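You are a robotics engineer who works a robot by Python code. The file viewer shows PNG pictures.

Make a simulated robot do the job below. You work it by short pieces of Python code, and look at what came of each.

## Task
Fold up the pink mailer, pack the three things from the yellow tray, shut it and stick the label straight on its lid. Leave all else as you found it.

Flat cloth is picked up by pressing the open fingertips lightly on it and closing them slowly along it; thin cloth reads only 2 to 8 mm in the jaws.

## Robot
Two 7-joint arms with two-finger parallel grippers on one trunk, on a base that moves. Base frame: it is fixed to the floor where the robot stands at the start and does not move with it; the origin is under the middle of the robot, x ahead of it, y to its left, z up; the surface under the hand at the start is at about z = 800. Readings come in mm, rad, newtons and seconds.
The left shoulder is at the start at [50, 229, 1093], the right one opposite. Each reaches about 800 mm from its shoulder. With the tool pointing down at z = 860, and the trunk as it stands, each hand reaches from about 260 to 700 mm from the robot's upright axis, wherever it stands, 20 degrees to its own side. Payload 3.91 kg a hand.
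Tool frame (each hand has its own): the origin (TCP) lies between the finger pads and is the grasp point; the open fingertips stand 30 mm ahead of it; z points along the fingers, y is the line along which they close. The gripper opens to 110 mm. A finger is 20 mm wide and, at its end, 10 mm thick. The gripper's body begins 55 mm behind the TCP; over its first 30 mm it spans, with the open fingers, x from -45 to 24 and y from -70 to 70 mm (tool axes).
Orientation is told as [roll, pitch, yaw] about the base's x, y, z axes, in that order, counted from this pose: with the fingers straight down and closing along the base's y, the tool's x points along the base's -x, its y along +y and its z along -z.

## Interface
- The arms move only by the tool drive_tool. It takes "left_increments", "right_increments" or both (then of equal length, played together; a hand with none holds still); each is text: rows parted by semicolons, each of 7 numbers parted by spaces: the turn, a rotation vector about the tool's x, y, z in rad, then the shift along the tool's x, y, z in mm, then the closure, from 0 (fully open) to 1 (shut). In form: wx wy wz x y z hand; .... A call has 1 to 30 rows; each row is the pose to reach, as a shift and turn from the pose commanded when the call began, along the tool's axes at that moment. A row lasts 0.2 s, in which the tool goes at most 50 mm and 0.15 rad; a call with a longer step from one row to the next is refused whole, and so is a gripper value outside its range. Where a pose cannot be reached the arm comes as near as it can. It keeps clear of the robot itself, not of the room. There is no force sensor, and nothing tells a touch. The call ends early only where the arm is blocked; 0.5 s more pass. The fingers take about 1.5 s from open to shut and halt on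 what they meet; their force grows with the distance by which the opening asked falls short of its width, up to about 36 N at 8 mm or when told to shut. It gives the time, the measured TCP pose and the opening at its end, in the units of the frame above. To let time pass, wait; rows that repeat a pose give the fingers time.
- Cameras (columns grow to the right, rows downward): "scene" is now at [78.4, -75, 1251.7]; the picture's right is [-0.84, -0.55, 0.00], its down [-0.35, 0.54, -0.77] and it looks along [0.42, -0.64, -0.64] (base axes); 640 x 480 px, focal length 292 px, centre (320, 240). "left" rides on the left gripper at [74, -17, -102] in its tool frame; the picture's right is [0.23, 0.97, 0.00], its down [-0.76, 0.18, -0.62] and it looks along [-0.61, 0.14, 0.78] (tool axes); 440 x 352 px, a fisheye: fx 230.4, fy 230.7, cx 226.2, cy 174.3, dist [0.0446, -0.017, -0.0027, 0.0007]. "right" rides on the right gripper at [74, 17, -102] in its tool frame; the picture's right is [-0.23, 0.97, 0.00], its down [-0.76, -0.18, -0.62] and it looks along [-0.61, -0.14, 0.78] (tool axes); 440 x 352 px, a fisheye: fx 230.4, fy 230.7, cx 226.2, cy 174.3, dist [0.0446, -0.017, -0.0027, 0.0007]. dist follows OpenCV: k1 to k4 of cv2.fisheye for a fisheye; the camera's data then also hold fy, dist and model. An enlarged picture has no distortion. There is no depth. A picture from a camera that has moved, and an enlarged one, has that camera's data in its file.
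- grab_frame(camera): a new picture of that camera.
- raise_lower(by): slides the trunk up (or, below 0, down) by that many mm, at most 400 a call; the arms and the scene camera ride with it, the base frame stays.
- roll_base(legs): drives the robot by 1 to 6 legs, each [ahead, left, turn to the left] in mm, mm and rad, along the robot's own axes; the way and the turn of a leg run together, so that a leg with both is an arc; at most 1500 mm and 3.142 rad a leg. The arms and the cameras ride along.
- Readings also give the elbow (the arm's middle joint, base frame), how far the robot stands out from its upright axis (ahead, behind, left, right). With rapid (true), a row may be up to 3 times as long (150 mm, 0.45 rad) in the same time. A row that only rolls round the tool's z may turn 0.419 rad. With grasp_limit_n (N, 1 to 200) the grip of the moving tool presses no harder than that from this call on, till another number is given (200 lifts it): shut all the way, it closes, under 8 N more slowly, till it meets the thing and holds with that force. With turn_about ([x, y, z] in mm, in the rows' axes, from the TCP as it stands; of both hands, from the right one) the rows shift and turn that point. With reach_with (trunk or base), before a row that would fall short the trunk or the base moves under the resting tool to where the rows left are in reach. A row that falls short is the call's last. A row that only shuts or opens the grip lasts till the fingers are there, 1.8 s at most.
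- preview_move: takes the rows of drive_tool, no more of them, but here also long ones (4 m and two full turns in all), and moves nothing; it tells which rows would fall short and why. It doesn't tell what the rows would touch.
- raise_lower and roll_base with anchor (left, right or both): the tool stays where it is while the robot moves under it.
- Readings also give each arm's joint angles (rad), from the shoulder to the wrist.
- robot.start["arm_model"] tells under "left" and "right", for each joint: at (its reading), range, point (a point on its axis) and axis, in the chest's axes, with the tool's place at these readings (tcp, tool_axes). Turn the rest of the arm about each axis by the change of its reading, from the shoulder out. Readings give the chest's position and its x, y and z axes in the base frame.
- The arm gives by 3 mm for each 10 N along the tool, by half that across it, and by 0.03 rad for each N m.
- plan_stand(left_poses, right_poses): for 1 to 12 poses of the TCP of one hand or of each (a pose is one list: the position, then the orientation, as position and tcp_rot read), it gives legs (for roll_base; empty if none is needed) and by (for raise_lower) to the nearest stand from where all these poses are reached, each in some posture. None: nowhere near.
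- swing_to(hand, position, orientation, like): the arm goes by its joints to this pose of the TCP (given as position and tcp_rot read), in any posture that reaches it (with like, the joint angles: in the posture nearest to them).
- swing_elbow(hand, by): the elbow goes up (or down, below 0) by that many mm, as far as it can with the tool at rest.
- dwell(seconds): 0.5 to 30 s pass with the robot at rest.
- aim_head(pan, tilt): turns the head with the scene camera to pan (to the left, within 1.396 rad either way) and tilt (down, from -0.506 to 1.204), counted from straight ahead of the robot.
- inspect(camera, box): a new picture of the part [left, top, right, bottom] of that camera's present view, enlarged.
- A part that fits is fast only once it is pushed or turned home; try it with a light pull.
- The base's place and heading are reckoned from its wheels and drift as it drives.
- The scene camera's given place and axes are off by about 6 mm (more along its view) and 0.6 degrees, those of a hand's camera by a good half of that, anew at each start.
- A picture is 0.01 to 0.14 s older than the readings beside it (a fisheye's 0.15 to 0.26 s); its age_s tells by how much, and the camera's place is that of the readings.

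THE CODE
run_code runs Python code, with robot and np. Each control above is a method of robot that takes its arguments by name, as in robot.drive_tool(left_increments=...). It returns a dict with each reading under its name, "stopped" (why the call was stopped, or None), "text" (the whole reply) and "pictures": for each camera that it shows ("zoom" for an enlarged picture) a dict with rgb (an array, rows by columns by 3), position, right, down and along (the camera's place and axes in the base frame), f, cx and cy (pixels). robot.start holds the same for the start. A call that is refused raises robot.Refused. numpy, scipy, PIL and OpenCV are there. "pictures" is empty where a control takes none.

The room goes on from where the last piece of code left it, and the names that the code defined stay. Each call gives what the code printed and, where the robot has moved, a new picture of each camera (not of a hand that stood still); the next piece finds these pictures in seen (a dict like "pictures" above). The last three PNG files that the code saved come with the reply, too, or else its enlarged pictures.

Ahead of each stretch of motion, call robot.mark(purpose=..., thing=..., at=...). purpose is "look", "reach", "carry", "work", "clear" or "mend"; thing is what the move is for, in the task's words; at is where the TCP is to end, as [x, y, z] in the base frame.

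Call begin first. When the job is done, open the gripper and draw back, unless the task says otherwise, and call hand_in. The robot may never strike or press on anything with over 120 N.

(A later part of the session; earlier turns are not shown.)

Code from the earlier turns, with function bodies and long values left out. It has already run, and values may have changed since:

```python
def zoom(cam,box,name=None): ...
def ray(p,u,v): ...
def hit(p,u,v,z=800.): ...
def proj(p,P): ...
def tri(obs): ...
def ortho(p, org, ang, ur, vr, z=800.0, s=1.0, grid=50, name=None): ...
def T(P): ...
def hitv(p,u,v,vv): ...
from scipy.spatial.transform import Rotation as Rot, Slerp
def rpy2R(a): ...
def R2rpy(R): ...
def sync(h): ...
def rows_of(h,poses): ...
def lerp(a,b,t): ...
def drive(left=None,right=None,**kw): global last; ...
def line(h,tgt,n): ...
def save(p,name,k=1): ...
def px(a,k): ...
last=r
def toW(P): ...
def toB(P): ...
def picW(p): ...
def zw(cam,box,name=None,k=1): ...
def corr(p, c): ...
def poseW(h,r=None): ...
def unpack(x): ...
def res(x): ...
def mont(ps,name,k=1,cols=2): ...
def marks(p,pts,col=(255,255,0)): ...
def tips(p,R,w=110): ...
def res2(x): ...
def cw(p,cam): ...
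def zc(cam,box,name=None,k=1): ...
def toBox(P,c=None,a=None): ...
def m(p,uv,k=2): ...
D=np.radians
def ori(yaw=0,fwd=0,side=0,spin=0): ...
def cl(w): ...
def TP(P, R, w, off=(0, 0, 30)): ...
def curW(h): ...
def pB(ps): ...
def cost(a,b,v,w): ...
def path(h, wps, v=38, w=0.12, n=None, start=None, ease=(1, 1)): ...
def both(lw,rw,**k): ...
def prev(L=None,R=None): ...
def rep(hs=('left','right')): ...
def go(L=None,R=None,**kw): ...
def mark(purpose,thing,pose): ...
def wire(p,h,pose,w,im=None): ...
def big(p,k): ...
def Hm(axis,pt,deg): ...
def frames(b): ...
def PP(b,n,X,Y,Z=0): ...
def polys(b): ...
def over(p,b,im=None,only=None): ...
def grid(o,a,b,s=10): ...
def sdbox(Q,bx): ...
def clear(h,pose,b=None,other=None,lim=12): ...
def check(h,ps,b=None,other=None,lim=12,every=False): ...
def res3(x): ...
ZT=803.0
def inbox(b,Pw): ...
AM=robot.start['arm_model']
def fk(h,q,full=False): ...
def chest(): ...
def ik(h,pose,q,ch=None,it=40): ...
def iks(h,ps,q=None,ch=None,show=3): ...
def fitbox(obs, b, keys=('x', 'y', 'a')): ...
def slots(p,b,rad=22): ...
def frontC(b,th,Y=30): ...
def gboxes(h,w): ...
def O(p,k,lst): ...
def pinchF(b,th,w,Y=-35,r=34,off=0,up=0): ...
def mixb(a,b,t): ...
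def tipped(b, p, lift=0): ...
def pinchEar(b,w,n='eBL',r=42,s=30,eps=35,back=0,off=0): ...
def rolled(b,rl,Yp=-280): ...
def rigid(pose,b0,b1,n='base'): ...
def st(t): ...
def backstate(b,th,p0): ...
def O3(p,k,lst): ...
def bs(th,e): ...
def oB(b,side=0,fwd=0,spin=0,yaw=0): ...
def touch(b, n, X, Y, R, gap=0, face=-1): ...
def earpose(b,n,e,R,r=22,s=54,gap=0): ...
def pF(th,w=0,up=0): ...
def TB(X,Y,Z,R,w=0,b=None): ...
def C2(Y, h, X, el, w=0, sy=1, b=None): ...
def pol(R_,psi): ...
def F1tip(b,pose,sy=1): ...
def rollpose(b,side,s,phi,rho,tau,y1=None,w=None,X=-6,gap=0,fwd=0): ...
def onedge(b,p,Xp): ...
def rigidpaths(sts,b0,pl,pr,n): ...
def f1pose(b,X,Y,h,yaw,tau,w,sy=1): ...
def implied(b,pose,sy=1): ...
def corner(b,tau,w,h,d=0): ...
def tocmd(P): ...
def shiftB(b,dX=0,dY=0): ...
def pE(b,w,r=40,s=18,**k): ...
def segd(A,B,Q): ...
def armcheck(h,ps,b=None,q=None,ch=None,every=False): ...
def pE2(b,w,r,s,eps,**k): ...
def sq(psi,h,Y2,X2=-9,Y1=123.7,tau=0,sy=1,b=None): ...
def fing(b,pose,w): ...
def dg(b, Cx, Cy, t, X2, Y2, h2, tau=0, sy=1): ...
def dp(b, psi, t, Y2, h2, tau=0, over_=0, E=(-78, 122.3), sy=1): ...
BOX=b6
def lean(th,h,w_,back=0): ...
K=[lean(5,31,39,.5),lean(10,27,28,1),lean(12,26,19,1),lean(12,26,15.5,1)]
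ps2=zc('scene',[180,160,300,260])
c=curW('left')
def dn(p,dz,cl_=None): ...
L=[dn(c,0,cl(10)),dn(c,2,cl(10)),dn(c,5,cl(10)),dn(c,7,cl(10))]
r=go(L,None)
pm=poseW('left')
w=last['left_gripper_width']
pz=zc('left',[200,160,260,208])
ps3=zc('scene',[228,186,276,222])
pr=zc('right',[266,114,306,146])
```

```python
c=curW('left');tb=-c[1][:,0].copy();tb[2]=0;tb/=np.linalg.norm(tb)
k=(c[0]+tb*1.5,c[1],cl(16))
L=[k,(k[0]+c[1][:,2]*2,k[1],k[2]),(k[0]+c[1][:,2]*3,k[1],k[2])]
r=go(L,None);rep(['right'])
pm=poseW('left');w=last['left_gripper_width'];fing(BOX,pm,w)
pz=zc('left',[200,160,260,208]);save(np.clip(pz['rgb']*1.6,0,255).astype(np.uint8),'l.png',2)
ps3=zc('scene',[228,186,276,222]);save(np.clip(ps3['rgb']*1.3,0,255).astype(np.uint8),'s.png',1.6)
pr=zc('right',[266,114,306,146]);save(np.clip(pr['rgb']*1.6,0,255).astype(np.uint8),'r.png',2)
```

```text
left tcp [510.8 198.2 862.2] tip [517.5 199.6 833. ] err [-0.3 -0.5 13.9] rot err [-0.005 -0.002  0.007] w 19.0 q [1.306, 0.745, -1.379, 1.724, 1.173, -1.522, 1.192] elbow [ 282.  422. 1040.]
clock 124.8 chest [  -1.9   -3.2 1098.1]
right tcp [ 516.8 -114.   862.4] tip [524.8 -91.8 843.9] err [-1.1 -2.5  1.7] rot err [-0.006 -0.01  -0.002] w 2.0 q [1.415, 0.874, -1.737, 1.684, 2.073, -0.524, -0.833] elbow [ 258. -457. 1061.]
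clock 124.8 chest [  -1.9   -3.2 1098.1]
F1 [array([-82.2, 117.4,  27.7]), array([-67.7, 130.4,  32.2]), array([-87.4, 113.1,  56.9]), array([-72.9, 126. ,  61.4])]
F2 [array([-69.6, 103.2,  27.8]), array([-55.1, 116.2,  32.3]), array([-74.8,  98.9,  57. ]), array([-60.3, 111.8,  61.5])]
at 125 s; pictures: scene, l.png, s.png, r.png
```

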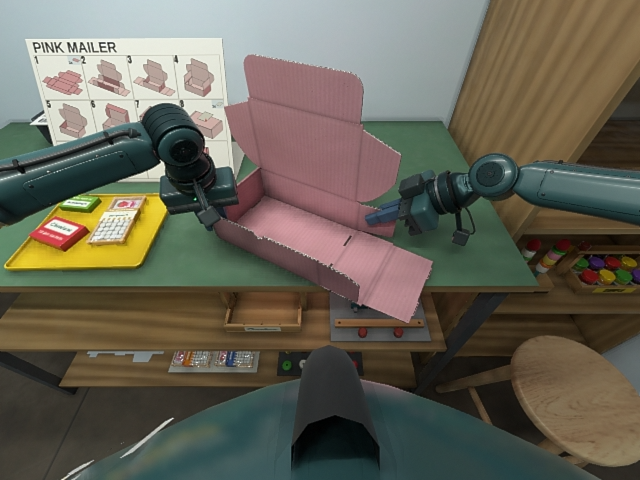

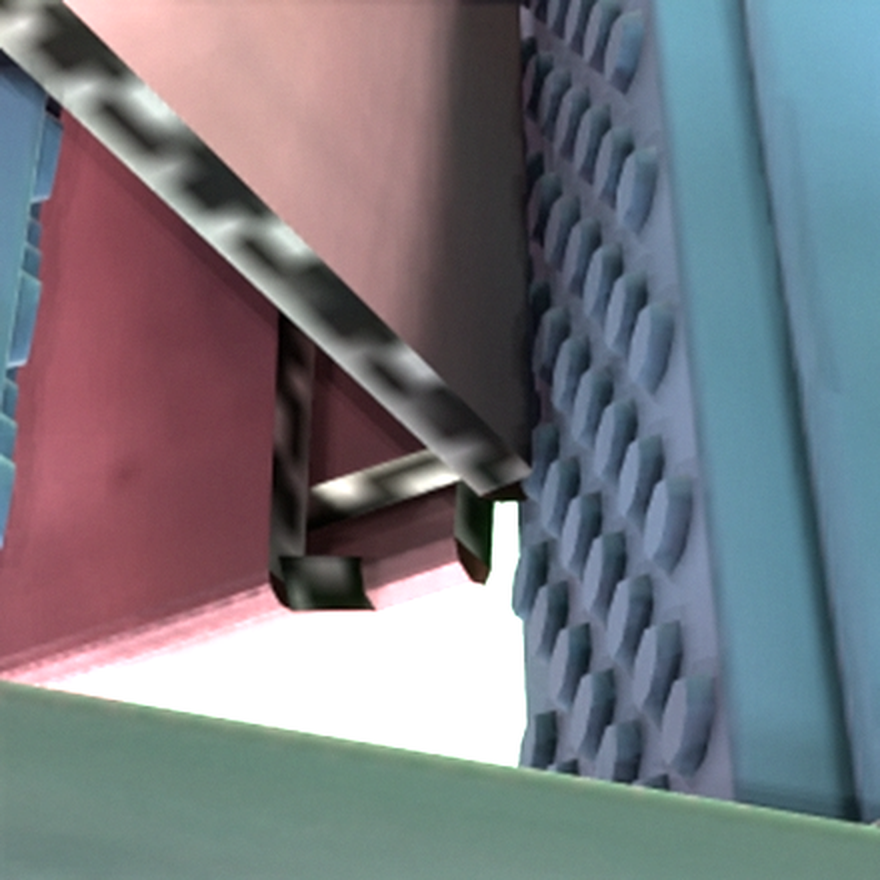

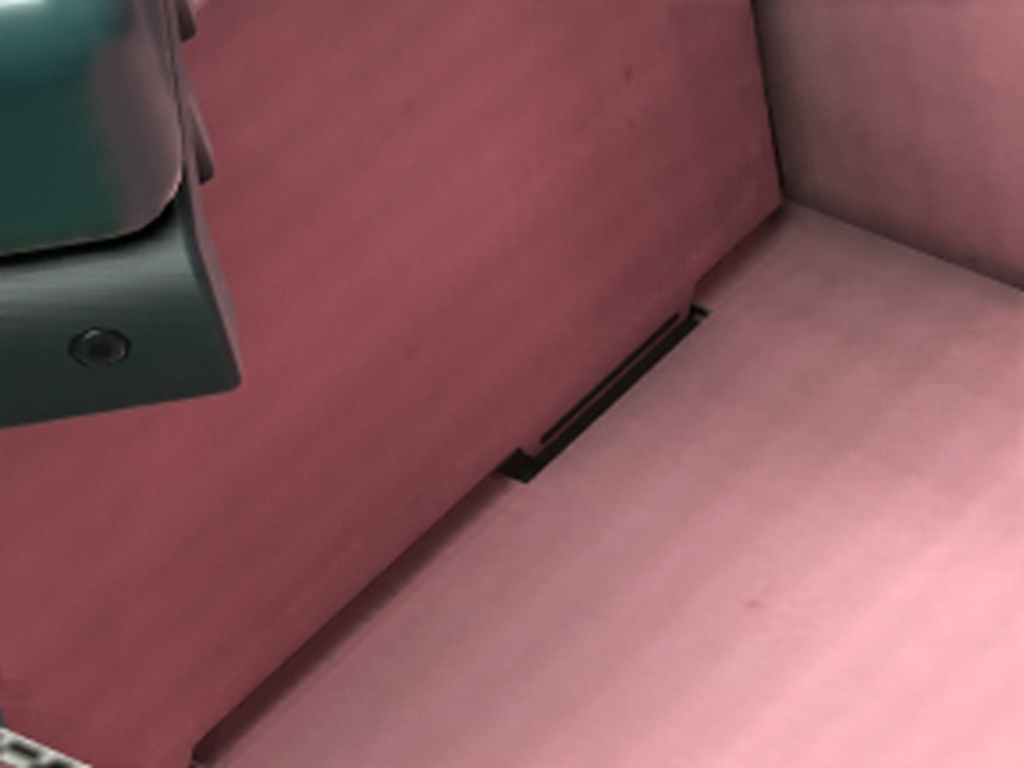

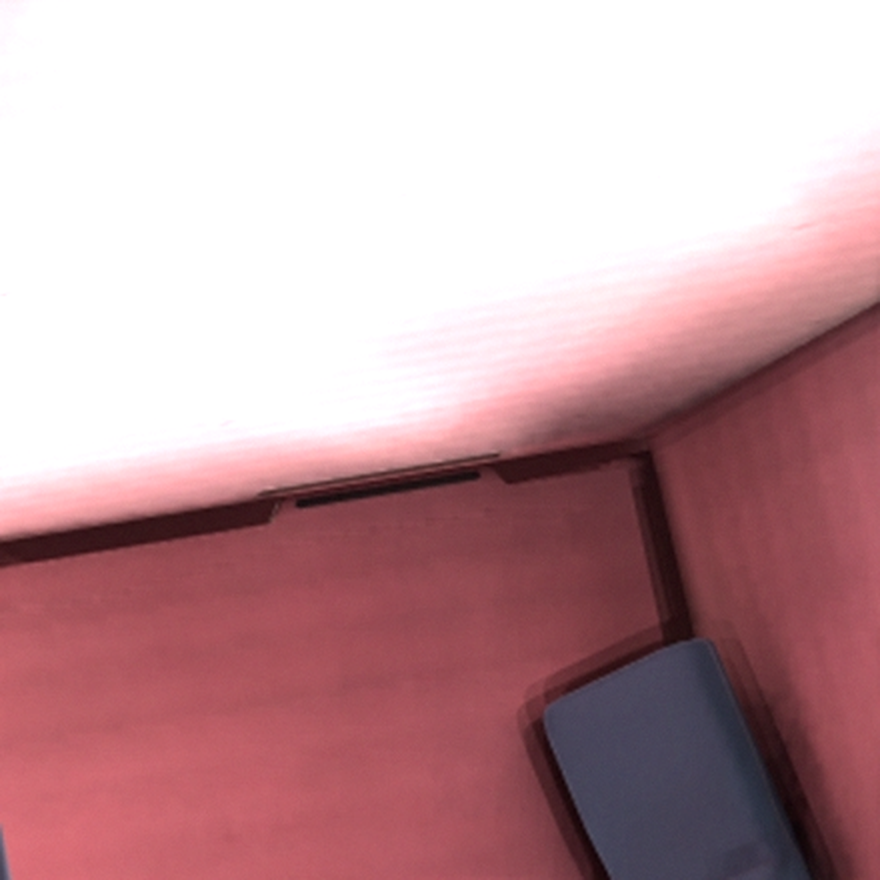

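```python
ps2=zc('scene',[190,150,450,345]);save(ps2,'s.png',1.8)
print(slots(ps2,BOX) and [(o[1],o[3],o[4]) for o in slots(ps2,BOX)])
mL=poseW('left')+(cl(19),)
bb=dict(BOX,rL=180,sL=90,F=87,B=90)
res=[]
q0=np.array(last['right_joint angles'])
lo,hi=np.array(AM['right']['range']).T
for X in (15,30,45):
  for side in (25,40,55):
    for fwd in (0,10,20):
      for spin in (0,30,60,90):
        R_=oB(bb,side=side,fwd=fwd,spin=spin);p=TB(X,118,80,R_,0,bb)
        c_=clear('right',p,bb,mL,lim=60);c_={k:v for k,v in c_.items() if not(k.startswith('tip') and k[-2:] in('sL','tL','rL','BL','FL')) and not(k.startswith('fin') and k[-2:] in('sL','tL','rL','BL','FL'))}
        k=min(c_,key=c_.get);q,e,er,P=ik('right',p,q0,it=80)
        res.append((c_[k],k,X,side,fwd,spin,round(e+er*100,1),round(np.minimum(q-lo,hi-q).min(),2),q.round(1)))
res.sort(key=lambda t:-t[0])
for t in res[:25]: print(t)
```

```text
[(array([387.45 , 223.606]), 40.6, -114.7)]
(14.9, 'cam/hand', 15, 55, 0, 0, np.float64(0.0), np.float64(0.33), array([ 1.8, -0. , -2.2,  1.2,  2.5, -0.1,  1.1]))
(7.0, 'cam/hand', 15, 55, 10, 0, np.float64(0.0), np.float64(0.12), array([ 1.9, -0.1, -2.4,  1.3,  2.6,  0.1,  1.1]))
(5.5, 'cam/hand', 30, 55, 10, 0, np.float64(0.0), np.float64(0.17), array([ 1.9, -0.1, -2.4,  1.2,  2.5,  0. ,  1.1]))
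(4.6, 'wrist/lid', 15, 40, 0, 30, np.float64(0.0), np.float64(0.33), array([ 1.7, -0.1, -2.1,  1. ,  2.1, -0.5,  0.9]))
(3.3, 'cam/hand', 30, 40, 10, 30, np.float64(0.0), np.float64(0.3), array([ 1.8, -0.1, -2.2,  1.1,  1.9, -0.5,  1.1]))
(2.6, 'cam/hand', 30, 25, 10, 30, np.float64(0.0), np.float64(0.18), array([ 1.6, -0.2, -1.8,  0.8,  1.7, -1. ,  0.9]))
(1.2, 'cam/hand', 30, 55, 20, 0, np.float64(10.2), np.float64(0.0), array([ 2. , -0.2, -2.6,  1.3,  2.7,  0.2,  1. ]))
(1.0, 'block/lid', 30, 40, 0, 0, np.float64(0.0), np.float64(0.3), array([ 1.8, -0.1, -2.2,  1. ,  2.4, -0.5,  1.2]))
(1.0, 'block/lid', 30, 55, 0, 0, np.float64(0.0), np.float64(0.34), array([ 1.7,  0. , -2.2,  1.2,  2.5, -0.2,  1. ]))
(0.5, 'cam/hand', 45, 55, 20, 0, np.float64(0.0), np.float64(0.01), array([ 1.9, -0.2, -2.6,  1.3,  2.7,  0.2,  1. ]))
(-0.2, 'cam/hand', 15, 25, 0, 30, np.float64(0.0), np.float64(0.17), array([ 1.6, -0.2, -1.8,  0.7,  1.9, -1. ,  0.8]))
(-0.2, 'body/hand', 45, 40, 20, 30, np.float64(0.0), np.float64(0.39), array([ 1.6, -0. , -1.8,  1.1,  1.2, -0.7,  1.2]))
(-0.3, 'rail/hand', 30, 55, 10, 30, np.float64(0.0), np.float64(0.16), array([ 1.9, -0.1, -2.4,  1.2,  2.4,  0. ,  0.7]))
(-1.7, 'block/lid', 45, 40, 10, 0, np.float64(0.0), np.float64(0.3), array([ 1.8, -0.1, -2.2,  1. ,  2. , -0.5,  1.5]))
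(-1.9, 'rail/hand', 15, 55, 0, 30, np.float64(0.0), np.float64(0.37), array([ 1.8,  0. , -2.2,  1.2,  2.3, -0.1,  0.7]))
(-2.0, 'rail/lid', 15, 55, 0, 90, np.float64(0.0), np.float64(0.48), array([ 1.6,  0.1, -2. ,  1.2,  1.8, -0.2,  0. ]))
(-2.2, 'rail/lid', 15, 55, 0, 60, np.float64(0.0), np.float64(0.44), array([ 1.7,  0. , -2.1,  1.2,  2. , -0.2,  0.4]))
(-2.4, 'cam/hand', 30, 40, 10, 0, np.float64(0.0), np.float64(0.3), array([ 1.8, -0.1, -2.2,  1.1,  1.9, -0.5,  1.6]))
(-2.8, 'rail/lid', 45, 25, 20, 60, np.float64(0.0), np.float64(0.2), array([ 1.6, -0.2, -1.8,  0.9,  1.4, -1. ,  0.5]))
(-3.1, 'rail/hand', 30, 25, 10, 60, np.float64(0.0), np.float64(0.19), array([ 1.6, -0.2, -1.8,  0.8,  1.7, -1. ,  0.4]))
(-3.4, 'rail/hand', 15, 25, 0, 60, np.float64(0.0), np.float64(0.17), array([ 1.6, -0.2, -1.8,  0.7,  1.9, -1. ,  0.3]))
(-3.5, 'rail/lid', 45, 25, 10, 30, np.float64(0.0), np.float64(0.17), array([ 1.6, -0.2, -1.8,  0.7,  1.7, -1. ,  0.9]))
(-3.8, 'rail/hand', 15, 40, 10, 30, np.float64(0.0), np.float64(0.3), array([ 1.8, -0.1, -2.2,  1.1,  1.8, -0.5,  1.2]))
(-4.3, 'rail/hand', 15, 55, 10, 90, np.float64(0.0), np.float64(0.5), array([ 1.6,  0.1, -1.9,  1.3,  1.1, -0.4,  0.4]))
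(-5.0, 'rail/hand', 30, 55, 20, 90, np.float64(0.0), np.float64(0.52), array([ 1.5,  0.1, -1.8,  1.3,  0.9, -0.5,  0.4]))
at 125 s; pictures: s.png
```

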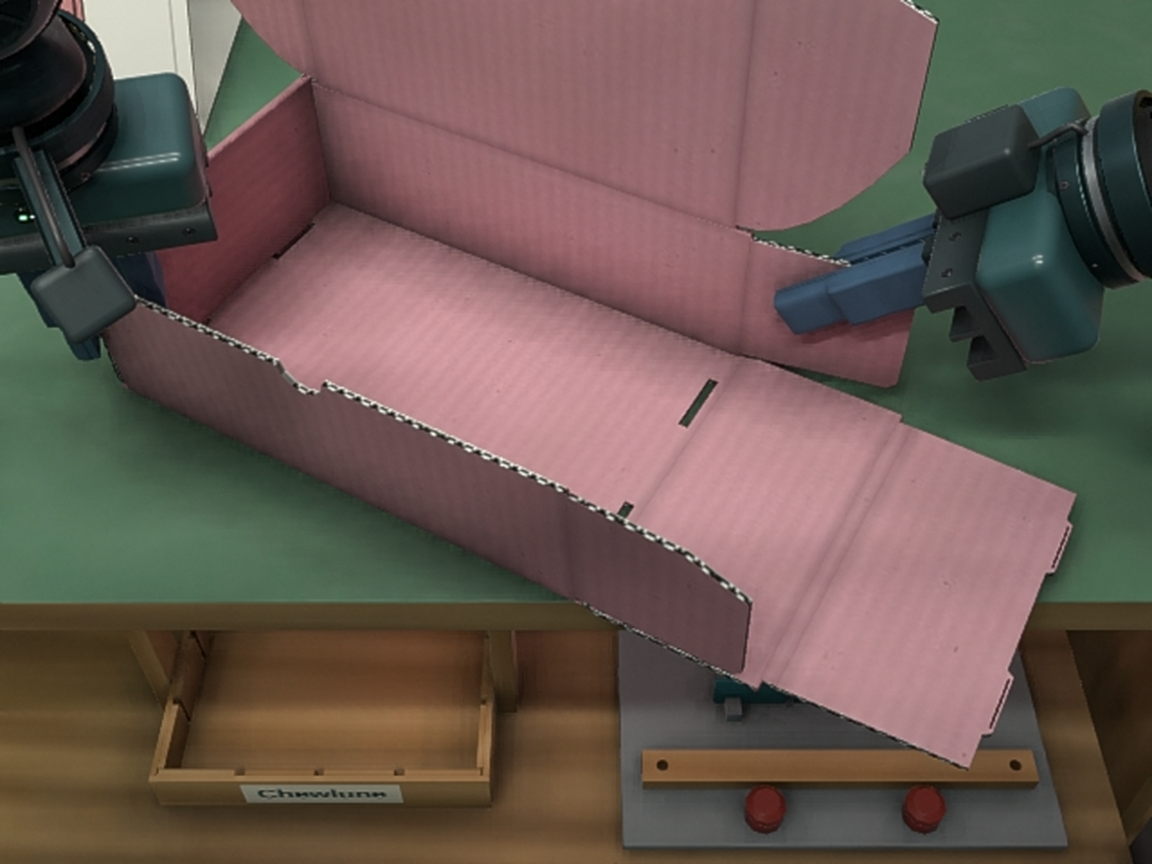

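```python
obs=slots(ps2,BOX)+O(ps2,1.8,[((1076,494),'rR',71.3,-277),((968,767),'rR',-71.3,-277),((738,354),'base',77,-119),((750,602),'eFR',-133.5,-191.2),((292,244),'base',40.6,113.2),((123,384),'base',-79,121.5)])
b7=fitbox(obs,dict(BOX,rL=180),keys=('x','y','a','F'))
BOX=dict(b7,rL=180,sL=90,B=90,eBR=-13)
fing(BOX,pm,w)
print('strip back top',inbox(BOX,hit(ps2,*px((308,77),1.8),ZT+78)).round(1),'mid',inbox(BOX,hit(ps2,*px((212,153),1.8),ZT+78)).round(1))
bb=BOX;res=[]
for X in (0,8,16):
  for side in (55,62,70):
    for fwd in (-5,0,5):
      for spin in (-20,-10,0,10):
        R_=oB(bb,side=side,fwd=fwd,spin=spin);p=TB(X,122,85,R_,0,bb)
        c_=clear('right',p,bb,mL,lim=60);c_={k:v for k,v in c_.items() if not(k.startswith('tip') and k[-2:] in('sL','tL','rL','BL','FL')) and not(k.startswith('fin') and k[-2:] in('sL','tL','rL','BL','FL'))}
        k=min(c_,key=c_.get);q,e,er,P=ik('right',p,q0,it=80)
        res.append((c_[k],k,X,side,fwd,spin,round(e+er*100,1),round(np.minimum(q-lo,hi-q).min(),2),q.round(1)))
res.sort(key=lambda t:-t[0])
for t in res[:14]: print(t)
print(AM['right']['range'])
```

```text
{'x': 524.2, 'y': 66.5, 'a': -29.5, 'F': 85.2} resid [-0.2 -0.5 -0.7 -0.1  0.3  0.5  0.8  0.2  1.5  0.8  0.9 -2.3 -2.4  0.4]
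F1 [array([-85. , 112.8,  27.7]), array([-70.8, 126.1,  32.2]), array([-90.1, 108.3,  56.9]), array([-75.8, 121.6,  61.4])]
F2 [array([-72. ,  98.9,  27.8]), array([-57.8, 112.2,  32.3]), array([-77.1,  94.4,  57. ]), array([-62.9, 107.7,  61.5])]
strip back top [ 72.9 113.2  78. ] mid [  4.4 114.8  78. ]
(18.1, 'rail/hand', 0, 70, -5, 0, np.float64(0.0), np.float64(0.34), array([ 1.5,  0.1, -2. ,  1.3,  2.5,  0.1,  0.8]))
(18.0, 'wrist/lid', 0, 70, -5, -10, np.float64(0.0), np.float64(0.34), array([ 1.5,  0.1, -2. ,  1.3,  2.5,  0.1,  1. ]))
(16.2, 'cam/hand', 0, 70, 0, -10, np.float64(0.0), np.float64(0.34), array([ 1.6,  0.1, -2. ,  1.3,  2.5,  0.1,  1. ]))
(16.2, 'cam/hand', 8, 70, 0, -10, np.float64(0.0), np.float64(0.34), array([ 1.6,  0.1, -2. ,  1.3,  2.5,  0.1,  0.9]))
(16.2, 'cam/hand', 8, 70, 0, 0, np.float64(0.0), np.float64(0.34), array([ 1.6,  0.1, -2. ,  1.3,  2.5,  0.1,  0.8]))
(15.9, 'wrist/lid', 8, 70, -5, 0, np.float64(0.0), np.float64(0.34), array([ 1.5,  0.1, -1.9,  1.3,  2.5,  0. ,  0.8]))
(15.6, 'wrist/wR', 8, 70, -5, 10, np.float64(0.0), np.float64(0.34), array([ 1.5,  0.1, -1.9,  1.3,  2.5,  0. ,  0.6]))
(15.2, 'wrist/lid', 8, 70, 0, -20, np.float64(0.0), np.float64(0.34), array([ 1.6,  0.1, -2. ,  1.3,  2.5,  0.1,  1.1]))
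(15.0, 'block/lid', 16, 70, 0, 0, np.float64(0.0), np.float64(0.34), array([ 1.5,  0.1, -2. ,  1.3,  2.5,  0.1,  0.7]))
(14.3, 'cam/hand', 0, 70, 0, -20, np.float64(0.0), np.float64(0.34), array([ 1.6,  0.1, -2. ,  1.3,  2.5,  0.1,  1.1]))
(14.1, 'rail/hand', 8, 70, 5, 0, np.float64(0.0), np.float64(0.34), array([ 1.6,  0.1, -2.1,  1.3,  2.5,  0.2,  0.8]))
(14.1, 'cam/hand', 16, 70, 5, 0, np.float64(0.0), np.float64(0.34), array([ 1.6,  0.1, -2. ,  1.3,  2.5,  0.1,  0.7]))
(14.0, 'cam/hand', 0, 70, 5, -20, np.float64(0.0), np.float64(0.34), array([ 1.6,  0.1, -2.1,  1.3,  2.5,  0.2,  1.1]))
(13.9, 'cam/hand', 8, 70, 5, -20, np.float64(0.0), np.float64(0.34), array([ 1.6,  0.1, -2.1,  1.3,  2.5,  0.2,  1.1]))
[[-1.15192, 2.96706], [-0.40143, 2.56563], [-2.56563, 2.56563], [0.03491, 2.51327], [-2.86234, 2.86234], [-2.00713, 2.00713], [-3.00197, 3.00197]]
at 125 s; pictures: none, as the robot has not moved
```

```python
mR=poseW('right');cR=curW('right')
# box pose as the right hand sees it
BR=dict(BOX,eBR=-13);print(inbox(BOX,mR[0]+30*mR[1][:,2]).round(1),inbox(BOX,pE(BR,0)[0]+30*pE(BR,0)[1][:,2]).round(1),Rot.from_matrix(pE(BR,0)[1]@mR[1].T).as_rotvec(degrees=True).round(1))
Rp=oB(BOX,side=65,spin=0)
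def onstrip(b,R,X,Y,h,d=9,sy=1): return TP(PP(b,'base',X,sy*Y,h),R,0,(0,-sy*10,30-d))
pre=onstrip(BOX,Rp,8,114,86)
R1=pE2(BR,24,66,92,50)[1]
mid=lambda t:Slerp([0,1],Rot.from_matrix([R1,Rp]))(t).as_matrix()
wp=[(cR[0],cR[1],cl(22)),pE2(BR,26,54,58,43),pE2(BR,26,72,94,50),TB(40,-195,100,mid(.15),20),TB(10,-130,115,mid(.45),8),TB(6,-20,110,mid(.85),0),TB(8,70,97,Rp,0),pre+(20,)]
Rr=[wp[0]]+path('right',wp[1:],start=wp[0],v=42,w=.135)
check('right',Rr,dict(BOX,eBR=-9),mL,every=True);iks('right',Rr,show=4);armcheck('right',Rr,BOX);prev(None,Rr)
```

```text
[  78.5 -137.5   40.9] [  81.4 -136.4   39.2] [0.3 0.6 2.8]
0 [526. -89. 842.] {'fin+/eBR': 11.5, 'tip-/eBR': 9.4, 'fin-/eBR': 9.7, 'block/wR': 8.8}
1 [ 522. -109.  848.] {'tip+/eBR': 9.2, 'fin+/eBR': 8.8}
2 [ 513. -148.  863.] {'tip+/eBR': 8.5}
3 [ 498. -162.  881.] {}
4 [ 471. -138.  897.] {}
5 [ 463. -116.  905.] {}
6 [464. -98. 910.] {}
7 [465. -81. 914.] {}
8 [467. -65. 917.] {}
9 [470. -47. 918.] {'block/wR': 8.6}
10 [474. -31. 918.] {'rail/wR': 10.6, 'block/wR': 8.2}
11 [482. -15. 918.] {'rail/wR': 10.5, 'body/wR': 8.0, 'block/wR': 7.0}
12 [492.   1. 917.] {'body/wR': 9.3, 'block/wR': 5.9}
13 [503.  19. 916.] {'block/wR': 7.9}
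14 [516.  40. 914.] {'block/wR': 11.3}
15 [534.  70. 909.] {}
16 [557. 109. 902.] {}
17 [572. 134. 899.] {'tip+/hand': 26.1, 'fin+/hand': 24.9}
18 [583. 154. 896.] {'fin+/hand': 24.9, 'fin-/hand': 25.6, 'cam/hand': 26.1}
19 [591. 168. 894.] {'tip-/sL': 8.4, 'tip-/tL': 7.3, 'tip-/rL': 7.4, 'fin+/hand': 24.9, 'fin-/hand': 24.9, 'rail/hand': 20.8, 'body/hand': 27.0, 'cam/hand': 16.0}
20 [593. 173. 894.] {'tip-/sL': 7.0, 'tip-/tL': 7.0, 'tip-/rL': 9.1, 'fin+/hand': 25.0, 'fin-/hand': 24.9, 'rail/hand': 17.9, 'body/hand': 24.3, 'cam/hand': 12.0}
right 21 rows; nearest: {'fin+/eBR': (8.8, 1), 'tip-/eBR': (9.4, 0), 'fin-/eBR': (9.7, 0), 'block/wR': (5.9, 12), 'tip+/eBR': (8.5, 2), 'rail/wR': (10.5, 11), 'body/wR': (8.0, 11), 'tip+/hand': (26.1, 17), 'fin+/hand': (24.9, 17), 'fin-/hand': (24.9, 19), 'cam/hand': (12.0, 20), 'tip-/sL': (7.0, 20), 'tip-/tL': (7.0, 20), 'tip-/rL': (7.4, 19), 'rail/hand': (17.9, 20), 'body/hand': (24.3, 20)}
0 [ 1.41  0.86 -1.73  1.68  2.08 -0.53 -0.83] 0.0 0.0 elb [ 262. -455. 1060.] wr [ 469. -253.  978.]
4 [ 1.65  1.05 -1.8   1.89  2.01 -0.77 -0.5 ] 0.0 0.0 elb [ 220. -491. 1107.] wr [ 432. -283. 1058.]
8 [ 1.68  0.93 -1.86  1.95  2.01 -0.53  0.09] 0.0 0.0 elb [ 248. -470. 1114.] wr [ 421. -231. 1053.]
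12 [ 1.77  0.72 -2.05  1.9   1.94 -0.17  0.75] 0.0 0.0 elb [ 291. -422. 1138.] wr [ 425. -176. 1029.]
16 [ 1.82  0.24 -2.25  1.58  2.37  0.18  1.06] 0.0 0.0 elb [ 347. -289. 1162.] wr [462. -66. 997.]
20 [ 1.7   0.04 -2.17  1.27  2.4   0.08  1.1 ] 0.0 0.0 elb [ 358. -229. 1127.] wr [495.  -1. 987.]
right min margin (np.float64(0.3), 'j3', 14) worst err 0.0
right arm nearest {'shelf': (29, 2), 'box': (8, 15)}
preview 21 rows: every row is in reach
at 125 s; pictures: scene
```

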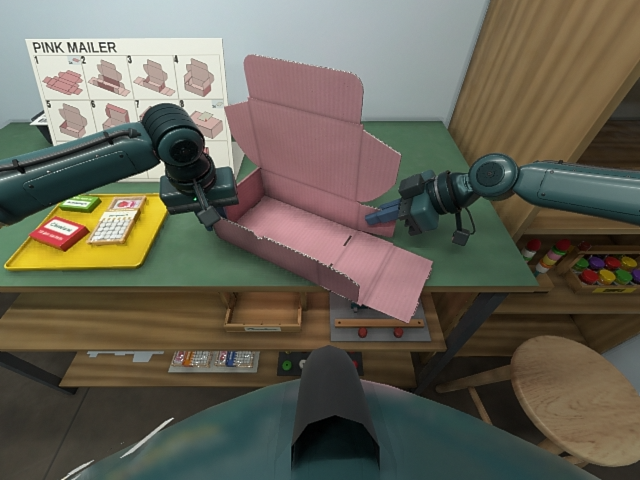

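```python
Rp=oB(BOX,side=67,spin=0);pre=onstrip(BOX,Rp,10,114,86)
wp=[(cR[0],cR[1],cl(22)),pE2(BR,26,54,58,43),pE2(BR,26,72,94,50),TB(36,-195,100,mid(.15),20),TB(-2,-130,115,mid(.45),8),TB(-6,-20,110,mid(.85),0),TB(4,70,97,Rp,0),pre+(20,)]
Rr=[cR,cR,wp[0]]+path('right',wp[1:],start=wp[0],v=42,w=.135)
check('right',Rr,dict(BOX,eBR=-9),mL);armcheck('right',Rr,BOX)
c=curW('left');Pc=PP(BOX,'base',-82,116.5,74);Q=Rot.from_euler('z',D(3)).as_matrix()
kL=(Pc+Q@(mL[0]-Pc)+[0,0,-3],Q@c[1],c[2])
Ll=path('left',[kL],n=2,ease=(0,0));Ll+=[kL]*(len(Rr)-2)
mark('reach','pink mailer (top of the left wall)',Rr[-1])
r=go(Ll,Rr)
ps2=zc('scene',[170,130,430,325]);save(over(ps2,BOX),'s.png',1.8)
pz=zc('left',[200,150,270,208]);save(np.clip(pz['rgb']*1.6,0,255).astype(np.uint8),'l.png',2)
pr=zc('right',[150,60,330,200]);save(np.clip(pr['rgb']*1.3,0,255).astype(np.uint8),'r.png',2)
```

```text
right 23 rows; nearest: {'tip+/B': (9.7, 0), 'tip-/B': (9.5, 0), 'tip+/eBR': (1.1, 0), 'fin+/eBR': (0.5, 0), 'tip-/eBR': (-1.6, 0), 'fin-/eBR': (-1.2, 0), 'block/wR': (8.8, 0), 'tip+/hand': (23.5, 19), 'fin+/hand': (22.1, 19), 'fin-/hand': (25.5, 20), 'tip-/sL': (7.3, 22), 'tip-/tL': (7.3, 22), 'tip-/rL': (7.7, 21), 'rail/hand': (20.0, 22), 'cam/hand': (13.3, 22), 'body/hand': (26.9, 22)}
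right arm nearest {'shelf': (29, 4), 'box': (12, 22)}
left tcp [511.5 197.3 862.8] tip [518.2 199.  833.6] err [ 0.2 -0.9  3.6] rot err [-0.003 -0.005 -0.005] w 19.0 q [1.307, 0.737, -1.375, 1.724, 1.168, -1.538, 1.239] elbow [ 283.  419. 1036.]
right tcp [581.2 146.6 908.4] tip [594.8 170.6 896.6] err [-0.2 -0.8  2. ] rot err [-0.003 -0.003  0.002] w 0.1 q [1.681, 0.072, -2.138, 1.281, 2.314, 0.101, 1.14] elbow [ 358. -234. 1121.]
clock 129.9 chest [  -1.3   -1.4 1096.3]
at 130 s; pictures: scene, right, s.png, l.png, r.png
```

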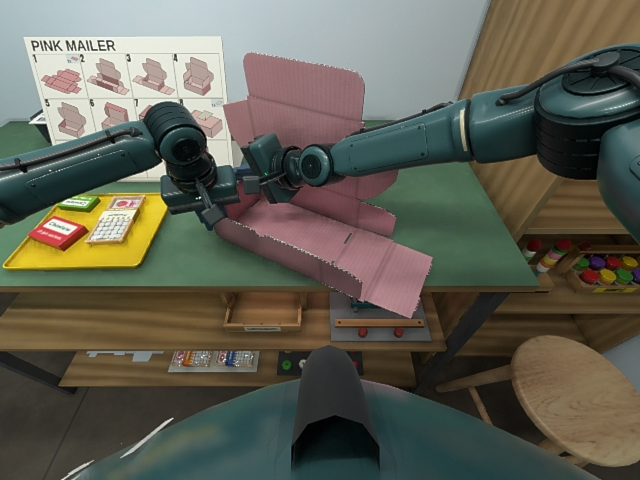

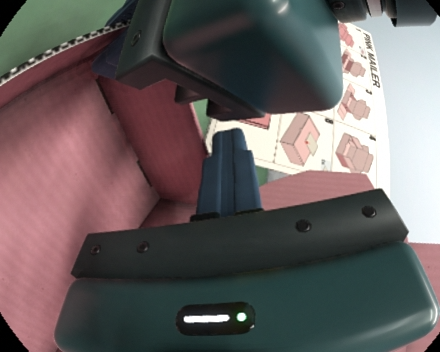

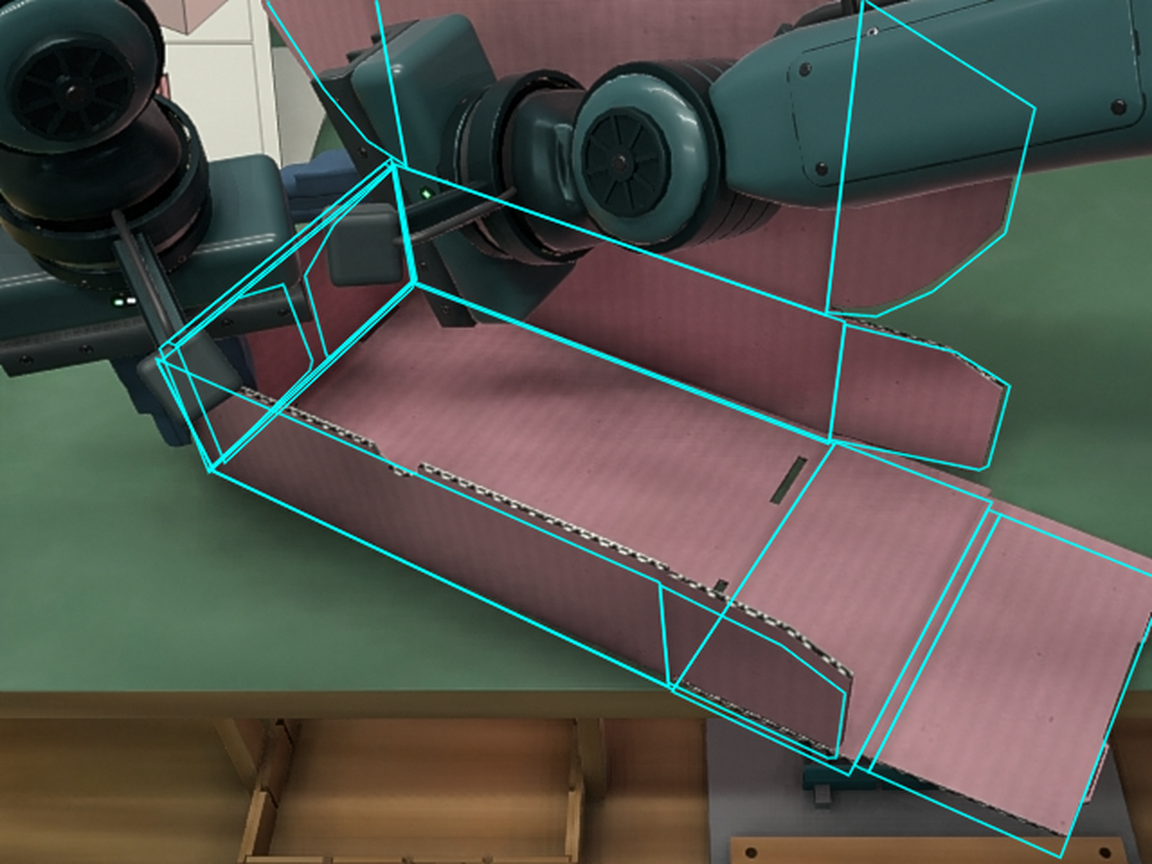

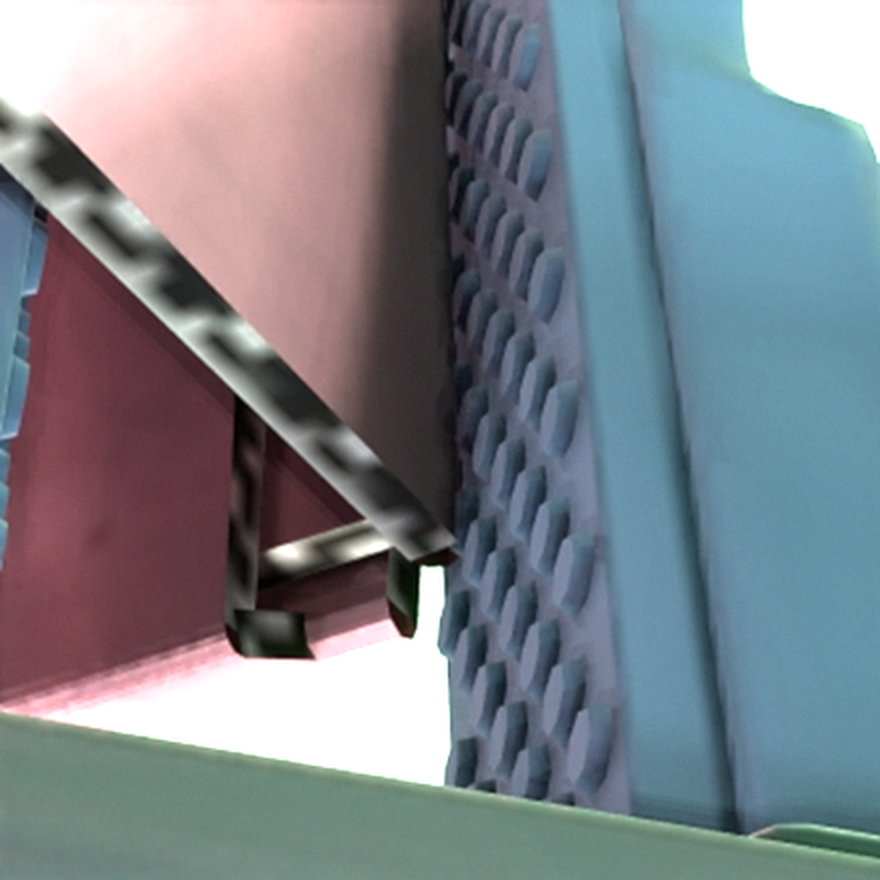

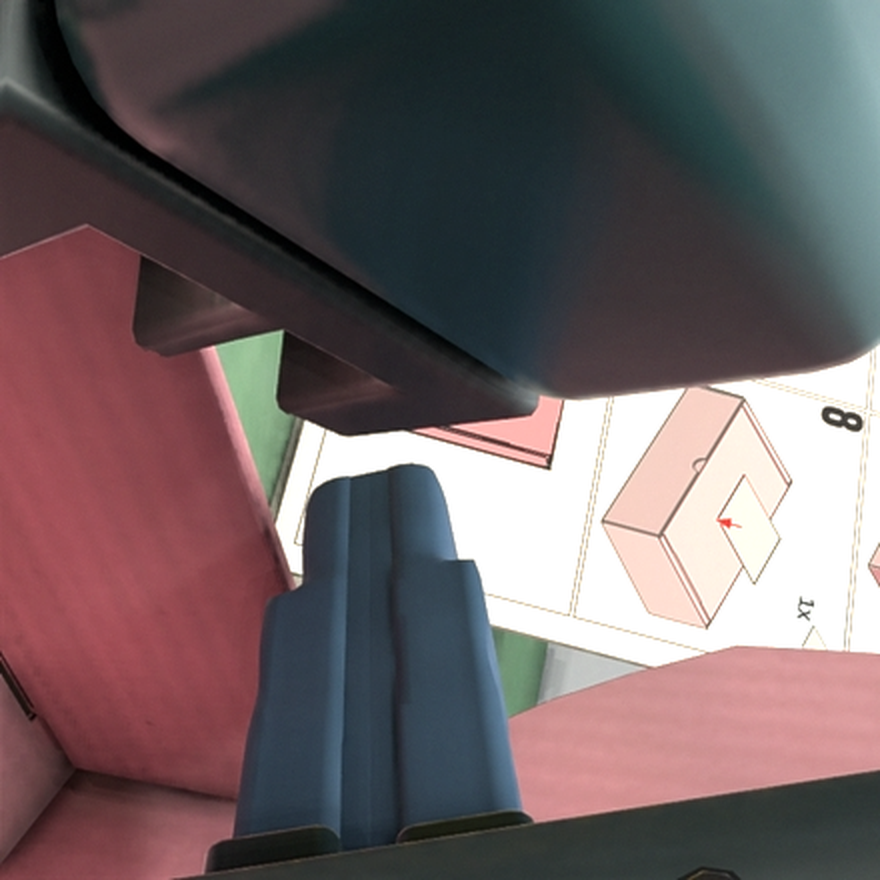

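```python
p0=big(pr,2);im=over(p0,BOX,only=['rL','tL','sL']);save(im,'l.png')
c=curW('right');Rr=[dn(c,5),dn(c,9),dn(c,12),dn(c,14.5),dn(c,14.5)]
mark('work','pink mailer (press the top of the left wall down)',Rr[-1])
r=go(None,Rr);rep(['left'])
pz=zc('left',[200,150,270,208]);save(np.clip(pz['rgb']*1.6,0,255).astype(np.uint8),'s.png',2)
pr=zc('right',[70,50,230,220]);save(np.clip(pr['rgb']*1.5,0,255).astype(np.uint8),'r.png',2)
```

```text
right tcp [581.9 146.4 897.2] tip [595.5 170.5 885.7] err [ 0.4 -1.   5.3] rot err [ 0.007 -0.006  0.001] w 0.1 q [1.637, 0.073, -2.119, 1.262, 2.286, 0.106, 1.127] elbow [ 361. -234. 1109.]
clock 131.3 chest [  -1.6   -3.2 1097.5]
left tcp [511.5 197.3 862.8] tip [518.2 199.  833.6] err [ 0.2 -0.9  3.6] rot err [-0.003 -0.005 -0.005] w 19.0 q [1.306, 0.737, -1.375, 1.723, 1.168, -1.538, 1.237] elbow [ 283.  419. 1036.]
clock 131.3 chest [  -1.6   -3.2 1097.5]
at 131 s; pictures: scene, right, l.png, s.png, r.png
```

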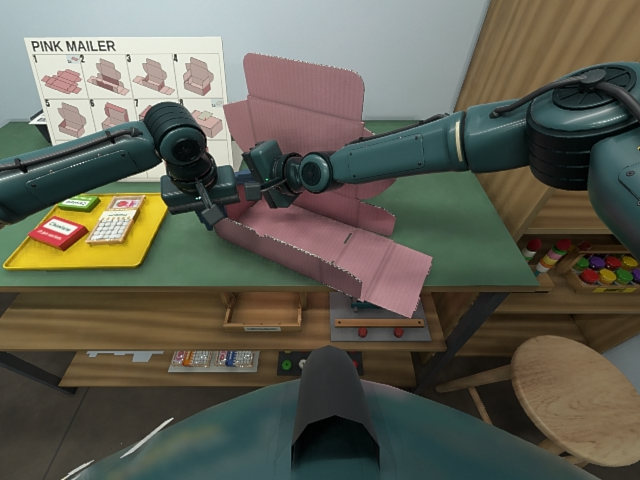

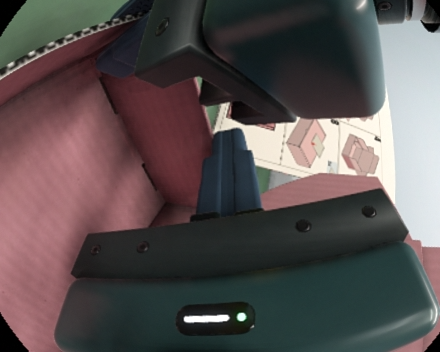

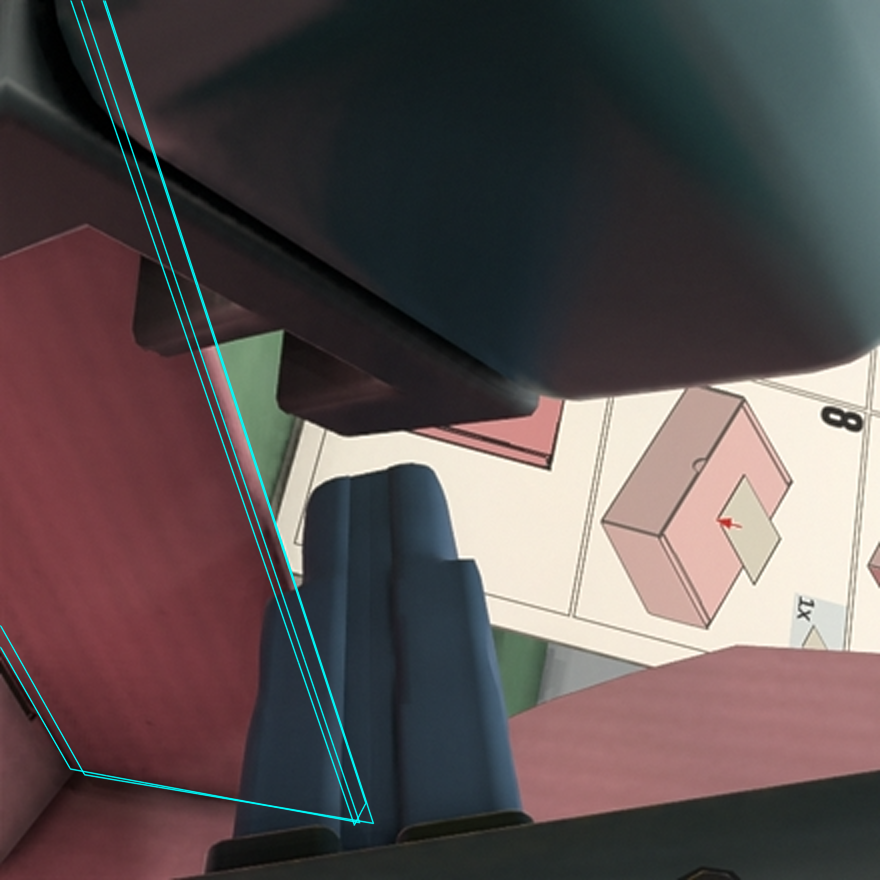

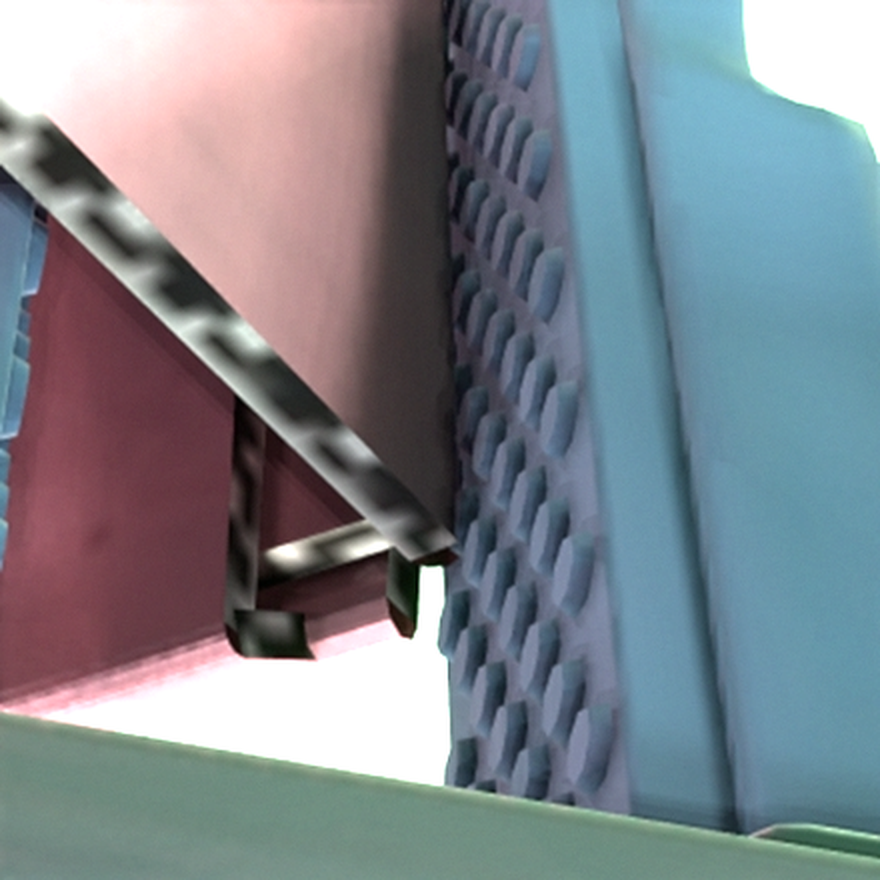

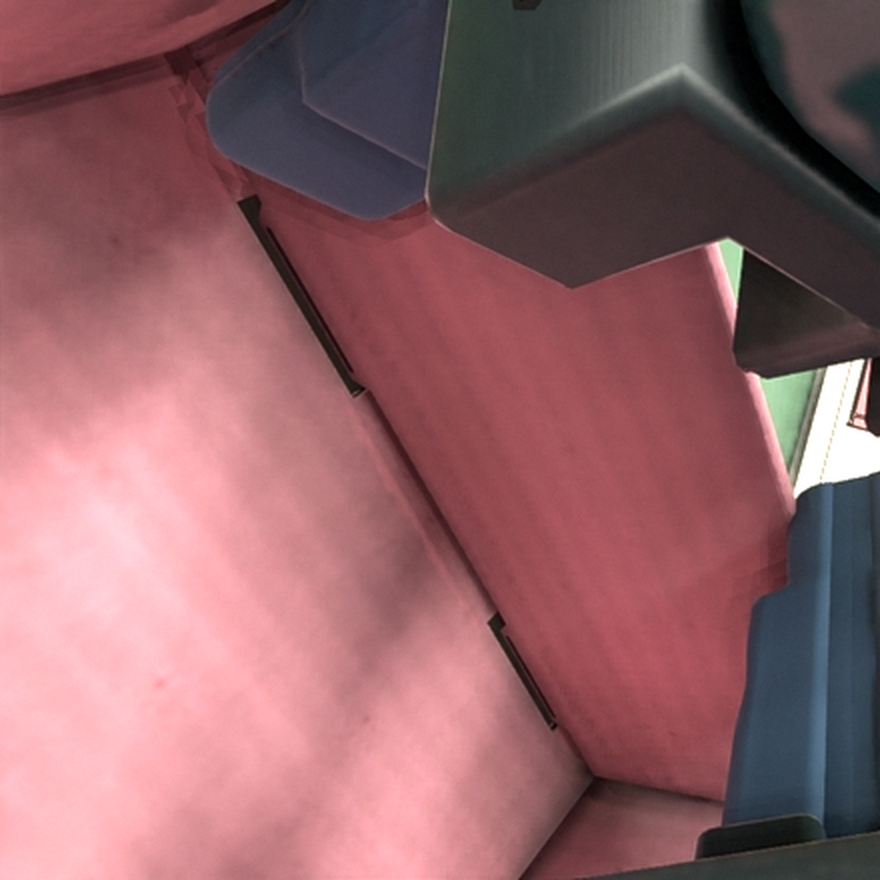

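```python
pa=zc('right',[96,80,136,120]);save(np.clip(pa['rgb']*1.7,0,255).astype(np.uint8),'l.png',2)
pb=zc('right',[134,158,174,198]);save(np.clip(pb['rgb']*1.7,0,255).astype(np.uint8),'r.png',2)
pc=zc('right',[180,90,250,160]);save(np.clip(pc['rgb']*1.5,0,255).astype(np.uint8),'s.png',2)
print(inbox(BOX,pa['position']))
```

```text
[-68.097   4.821 146.888]
at 131 s; pictures: l.png, r.png, s.png
```

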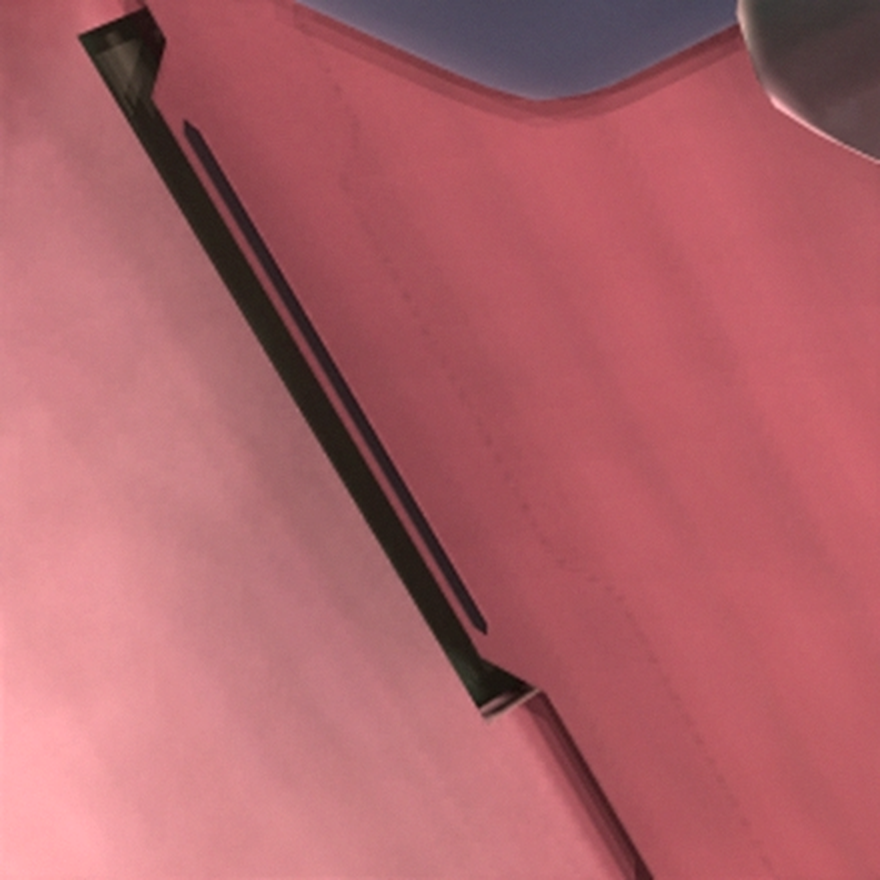

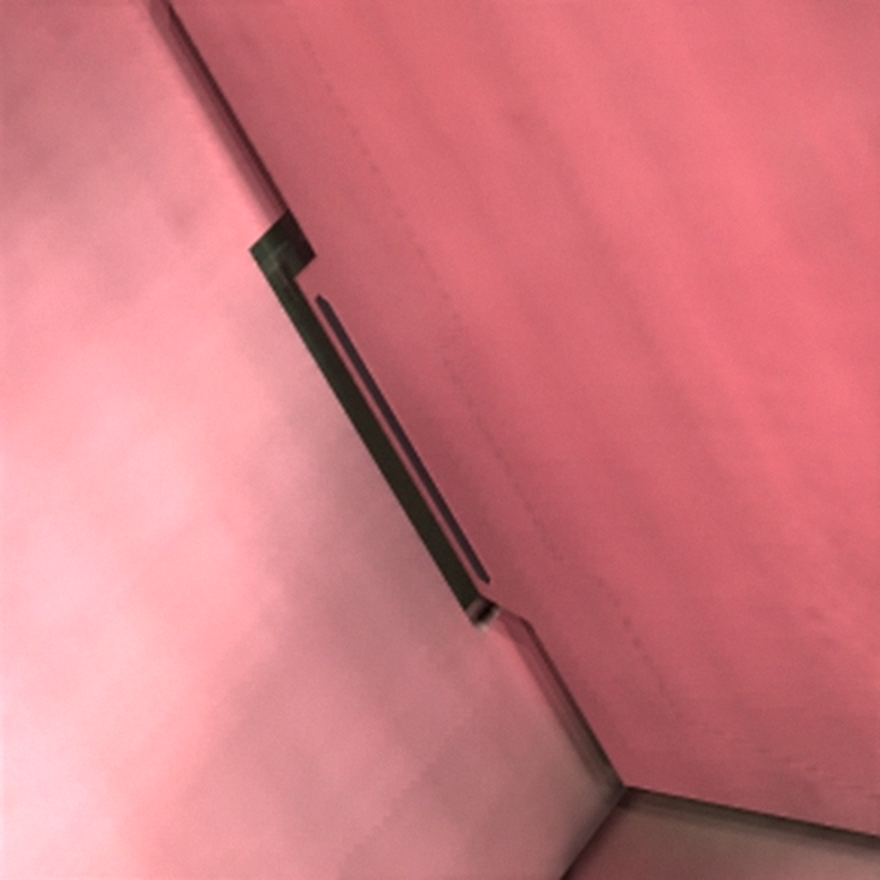

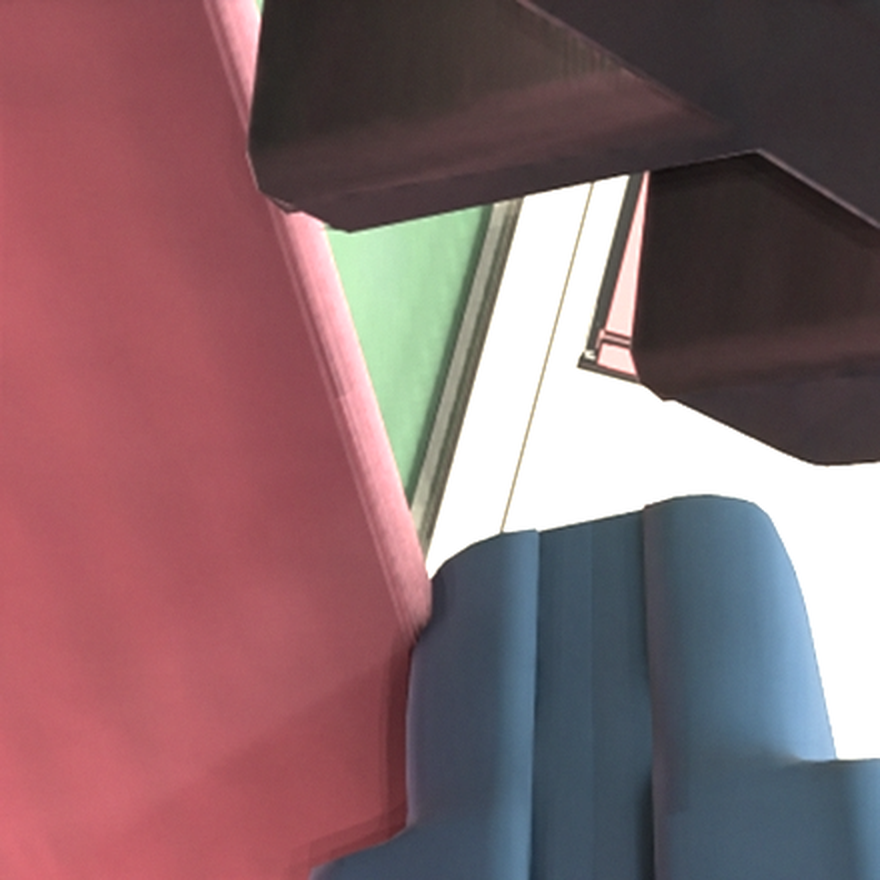

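```python
c=curW('right');Rr=[dn(c,2.5),dn(c,5),dn(c,5)]
r=go(None,Rr);rep(['left'])
pz=zc('left',[200,150,270,208]);save(np.clip(pz['rgb']*1.6,0,255).astype(np.uint8),'s.png',2)
pa=zc('right',[96,78,140,122]);save(np.clip(pa['rgb']*1.7,0,255).astype(np.uint8),'l.png',2)
```

```text
right tcp [581.2 146.1 897.6] tip [595.  170.3 886.5] err [-0.2 -1.3 10.7] rot err [ 0.015 -0.015  0.001] w 0.1 q [1.625, 0.077, -2.11, 1.26, 2.276, 0.115, 1.121] elbow [ 358. -237. 1102.]
clock 132.1 chest [  -2.1   -3.3 1097.5]
left tcp [511.5 197.3 862.8] tip [518.2 199.  833.6] err [ 0.2 -0.9  3.6] rot err [-0.003 -0.005 -0.005] w 19.0 q [1.306, 0.737, -1.375, 1.721, 1.168, -1.536, 1.237] elbow [ 283.  420. 1038.]
clock 132.1 chest [  -2.1   -3.3 1097.5]
at 132 s; pictures: scene, s.png, l.png
```

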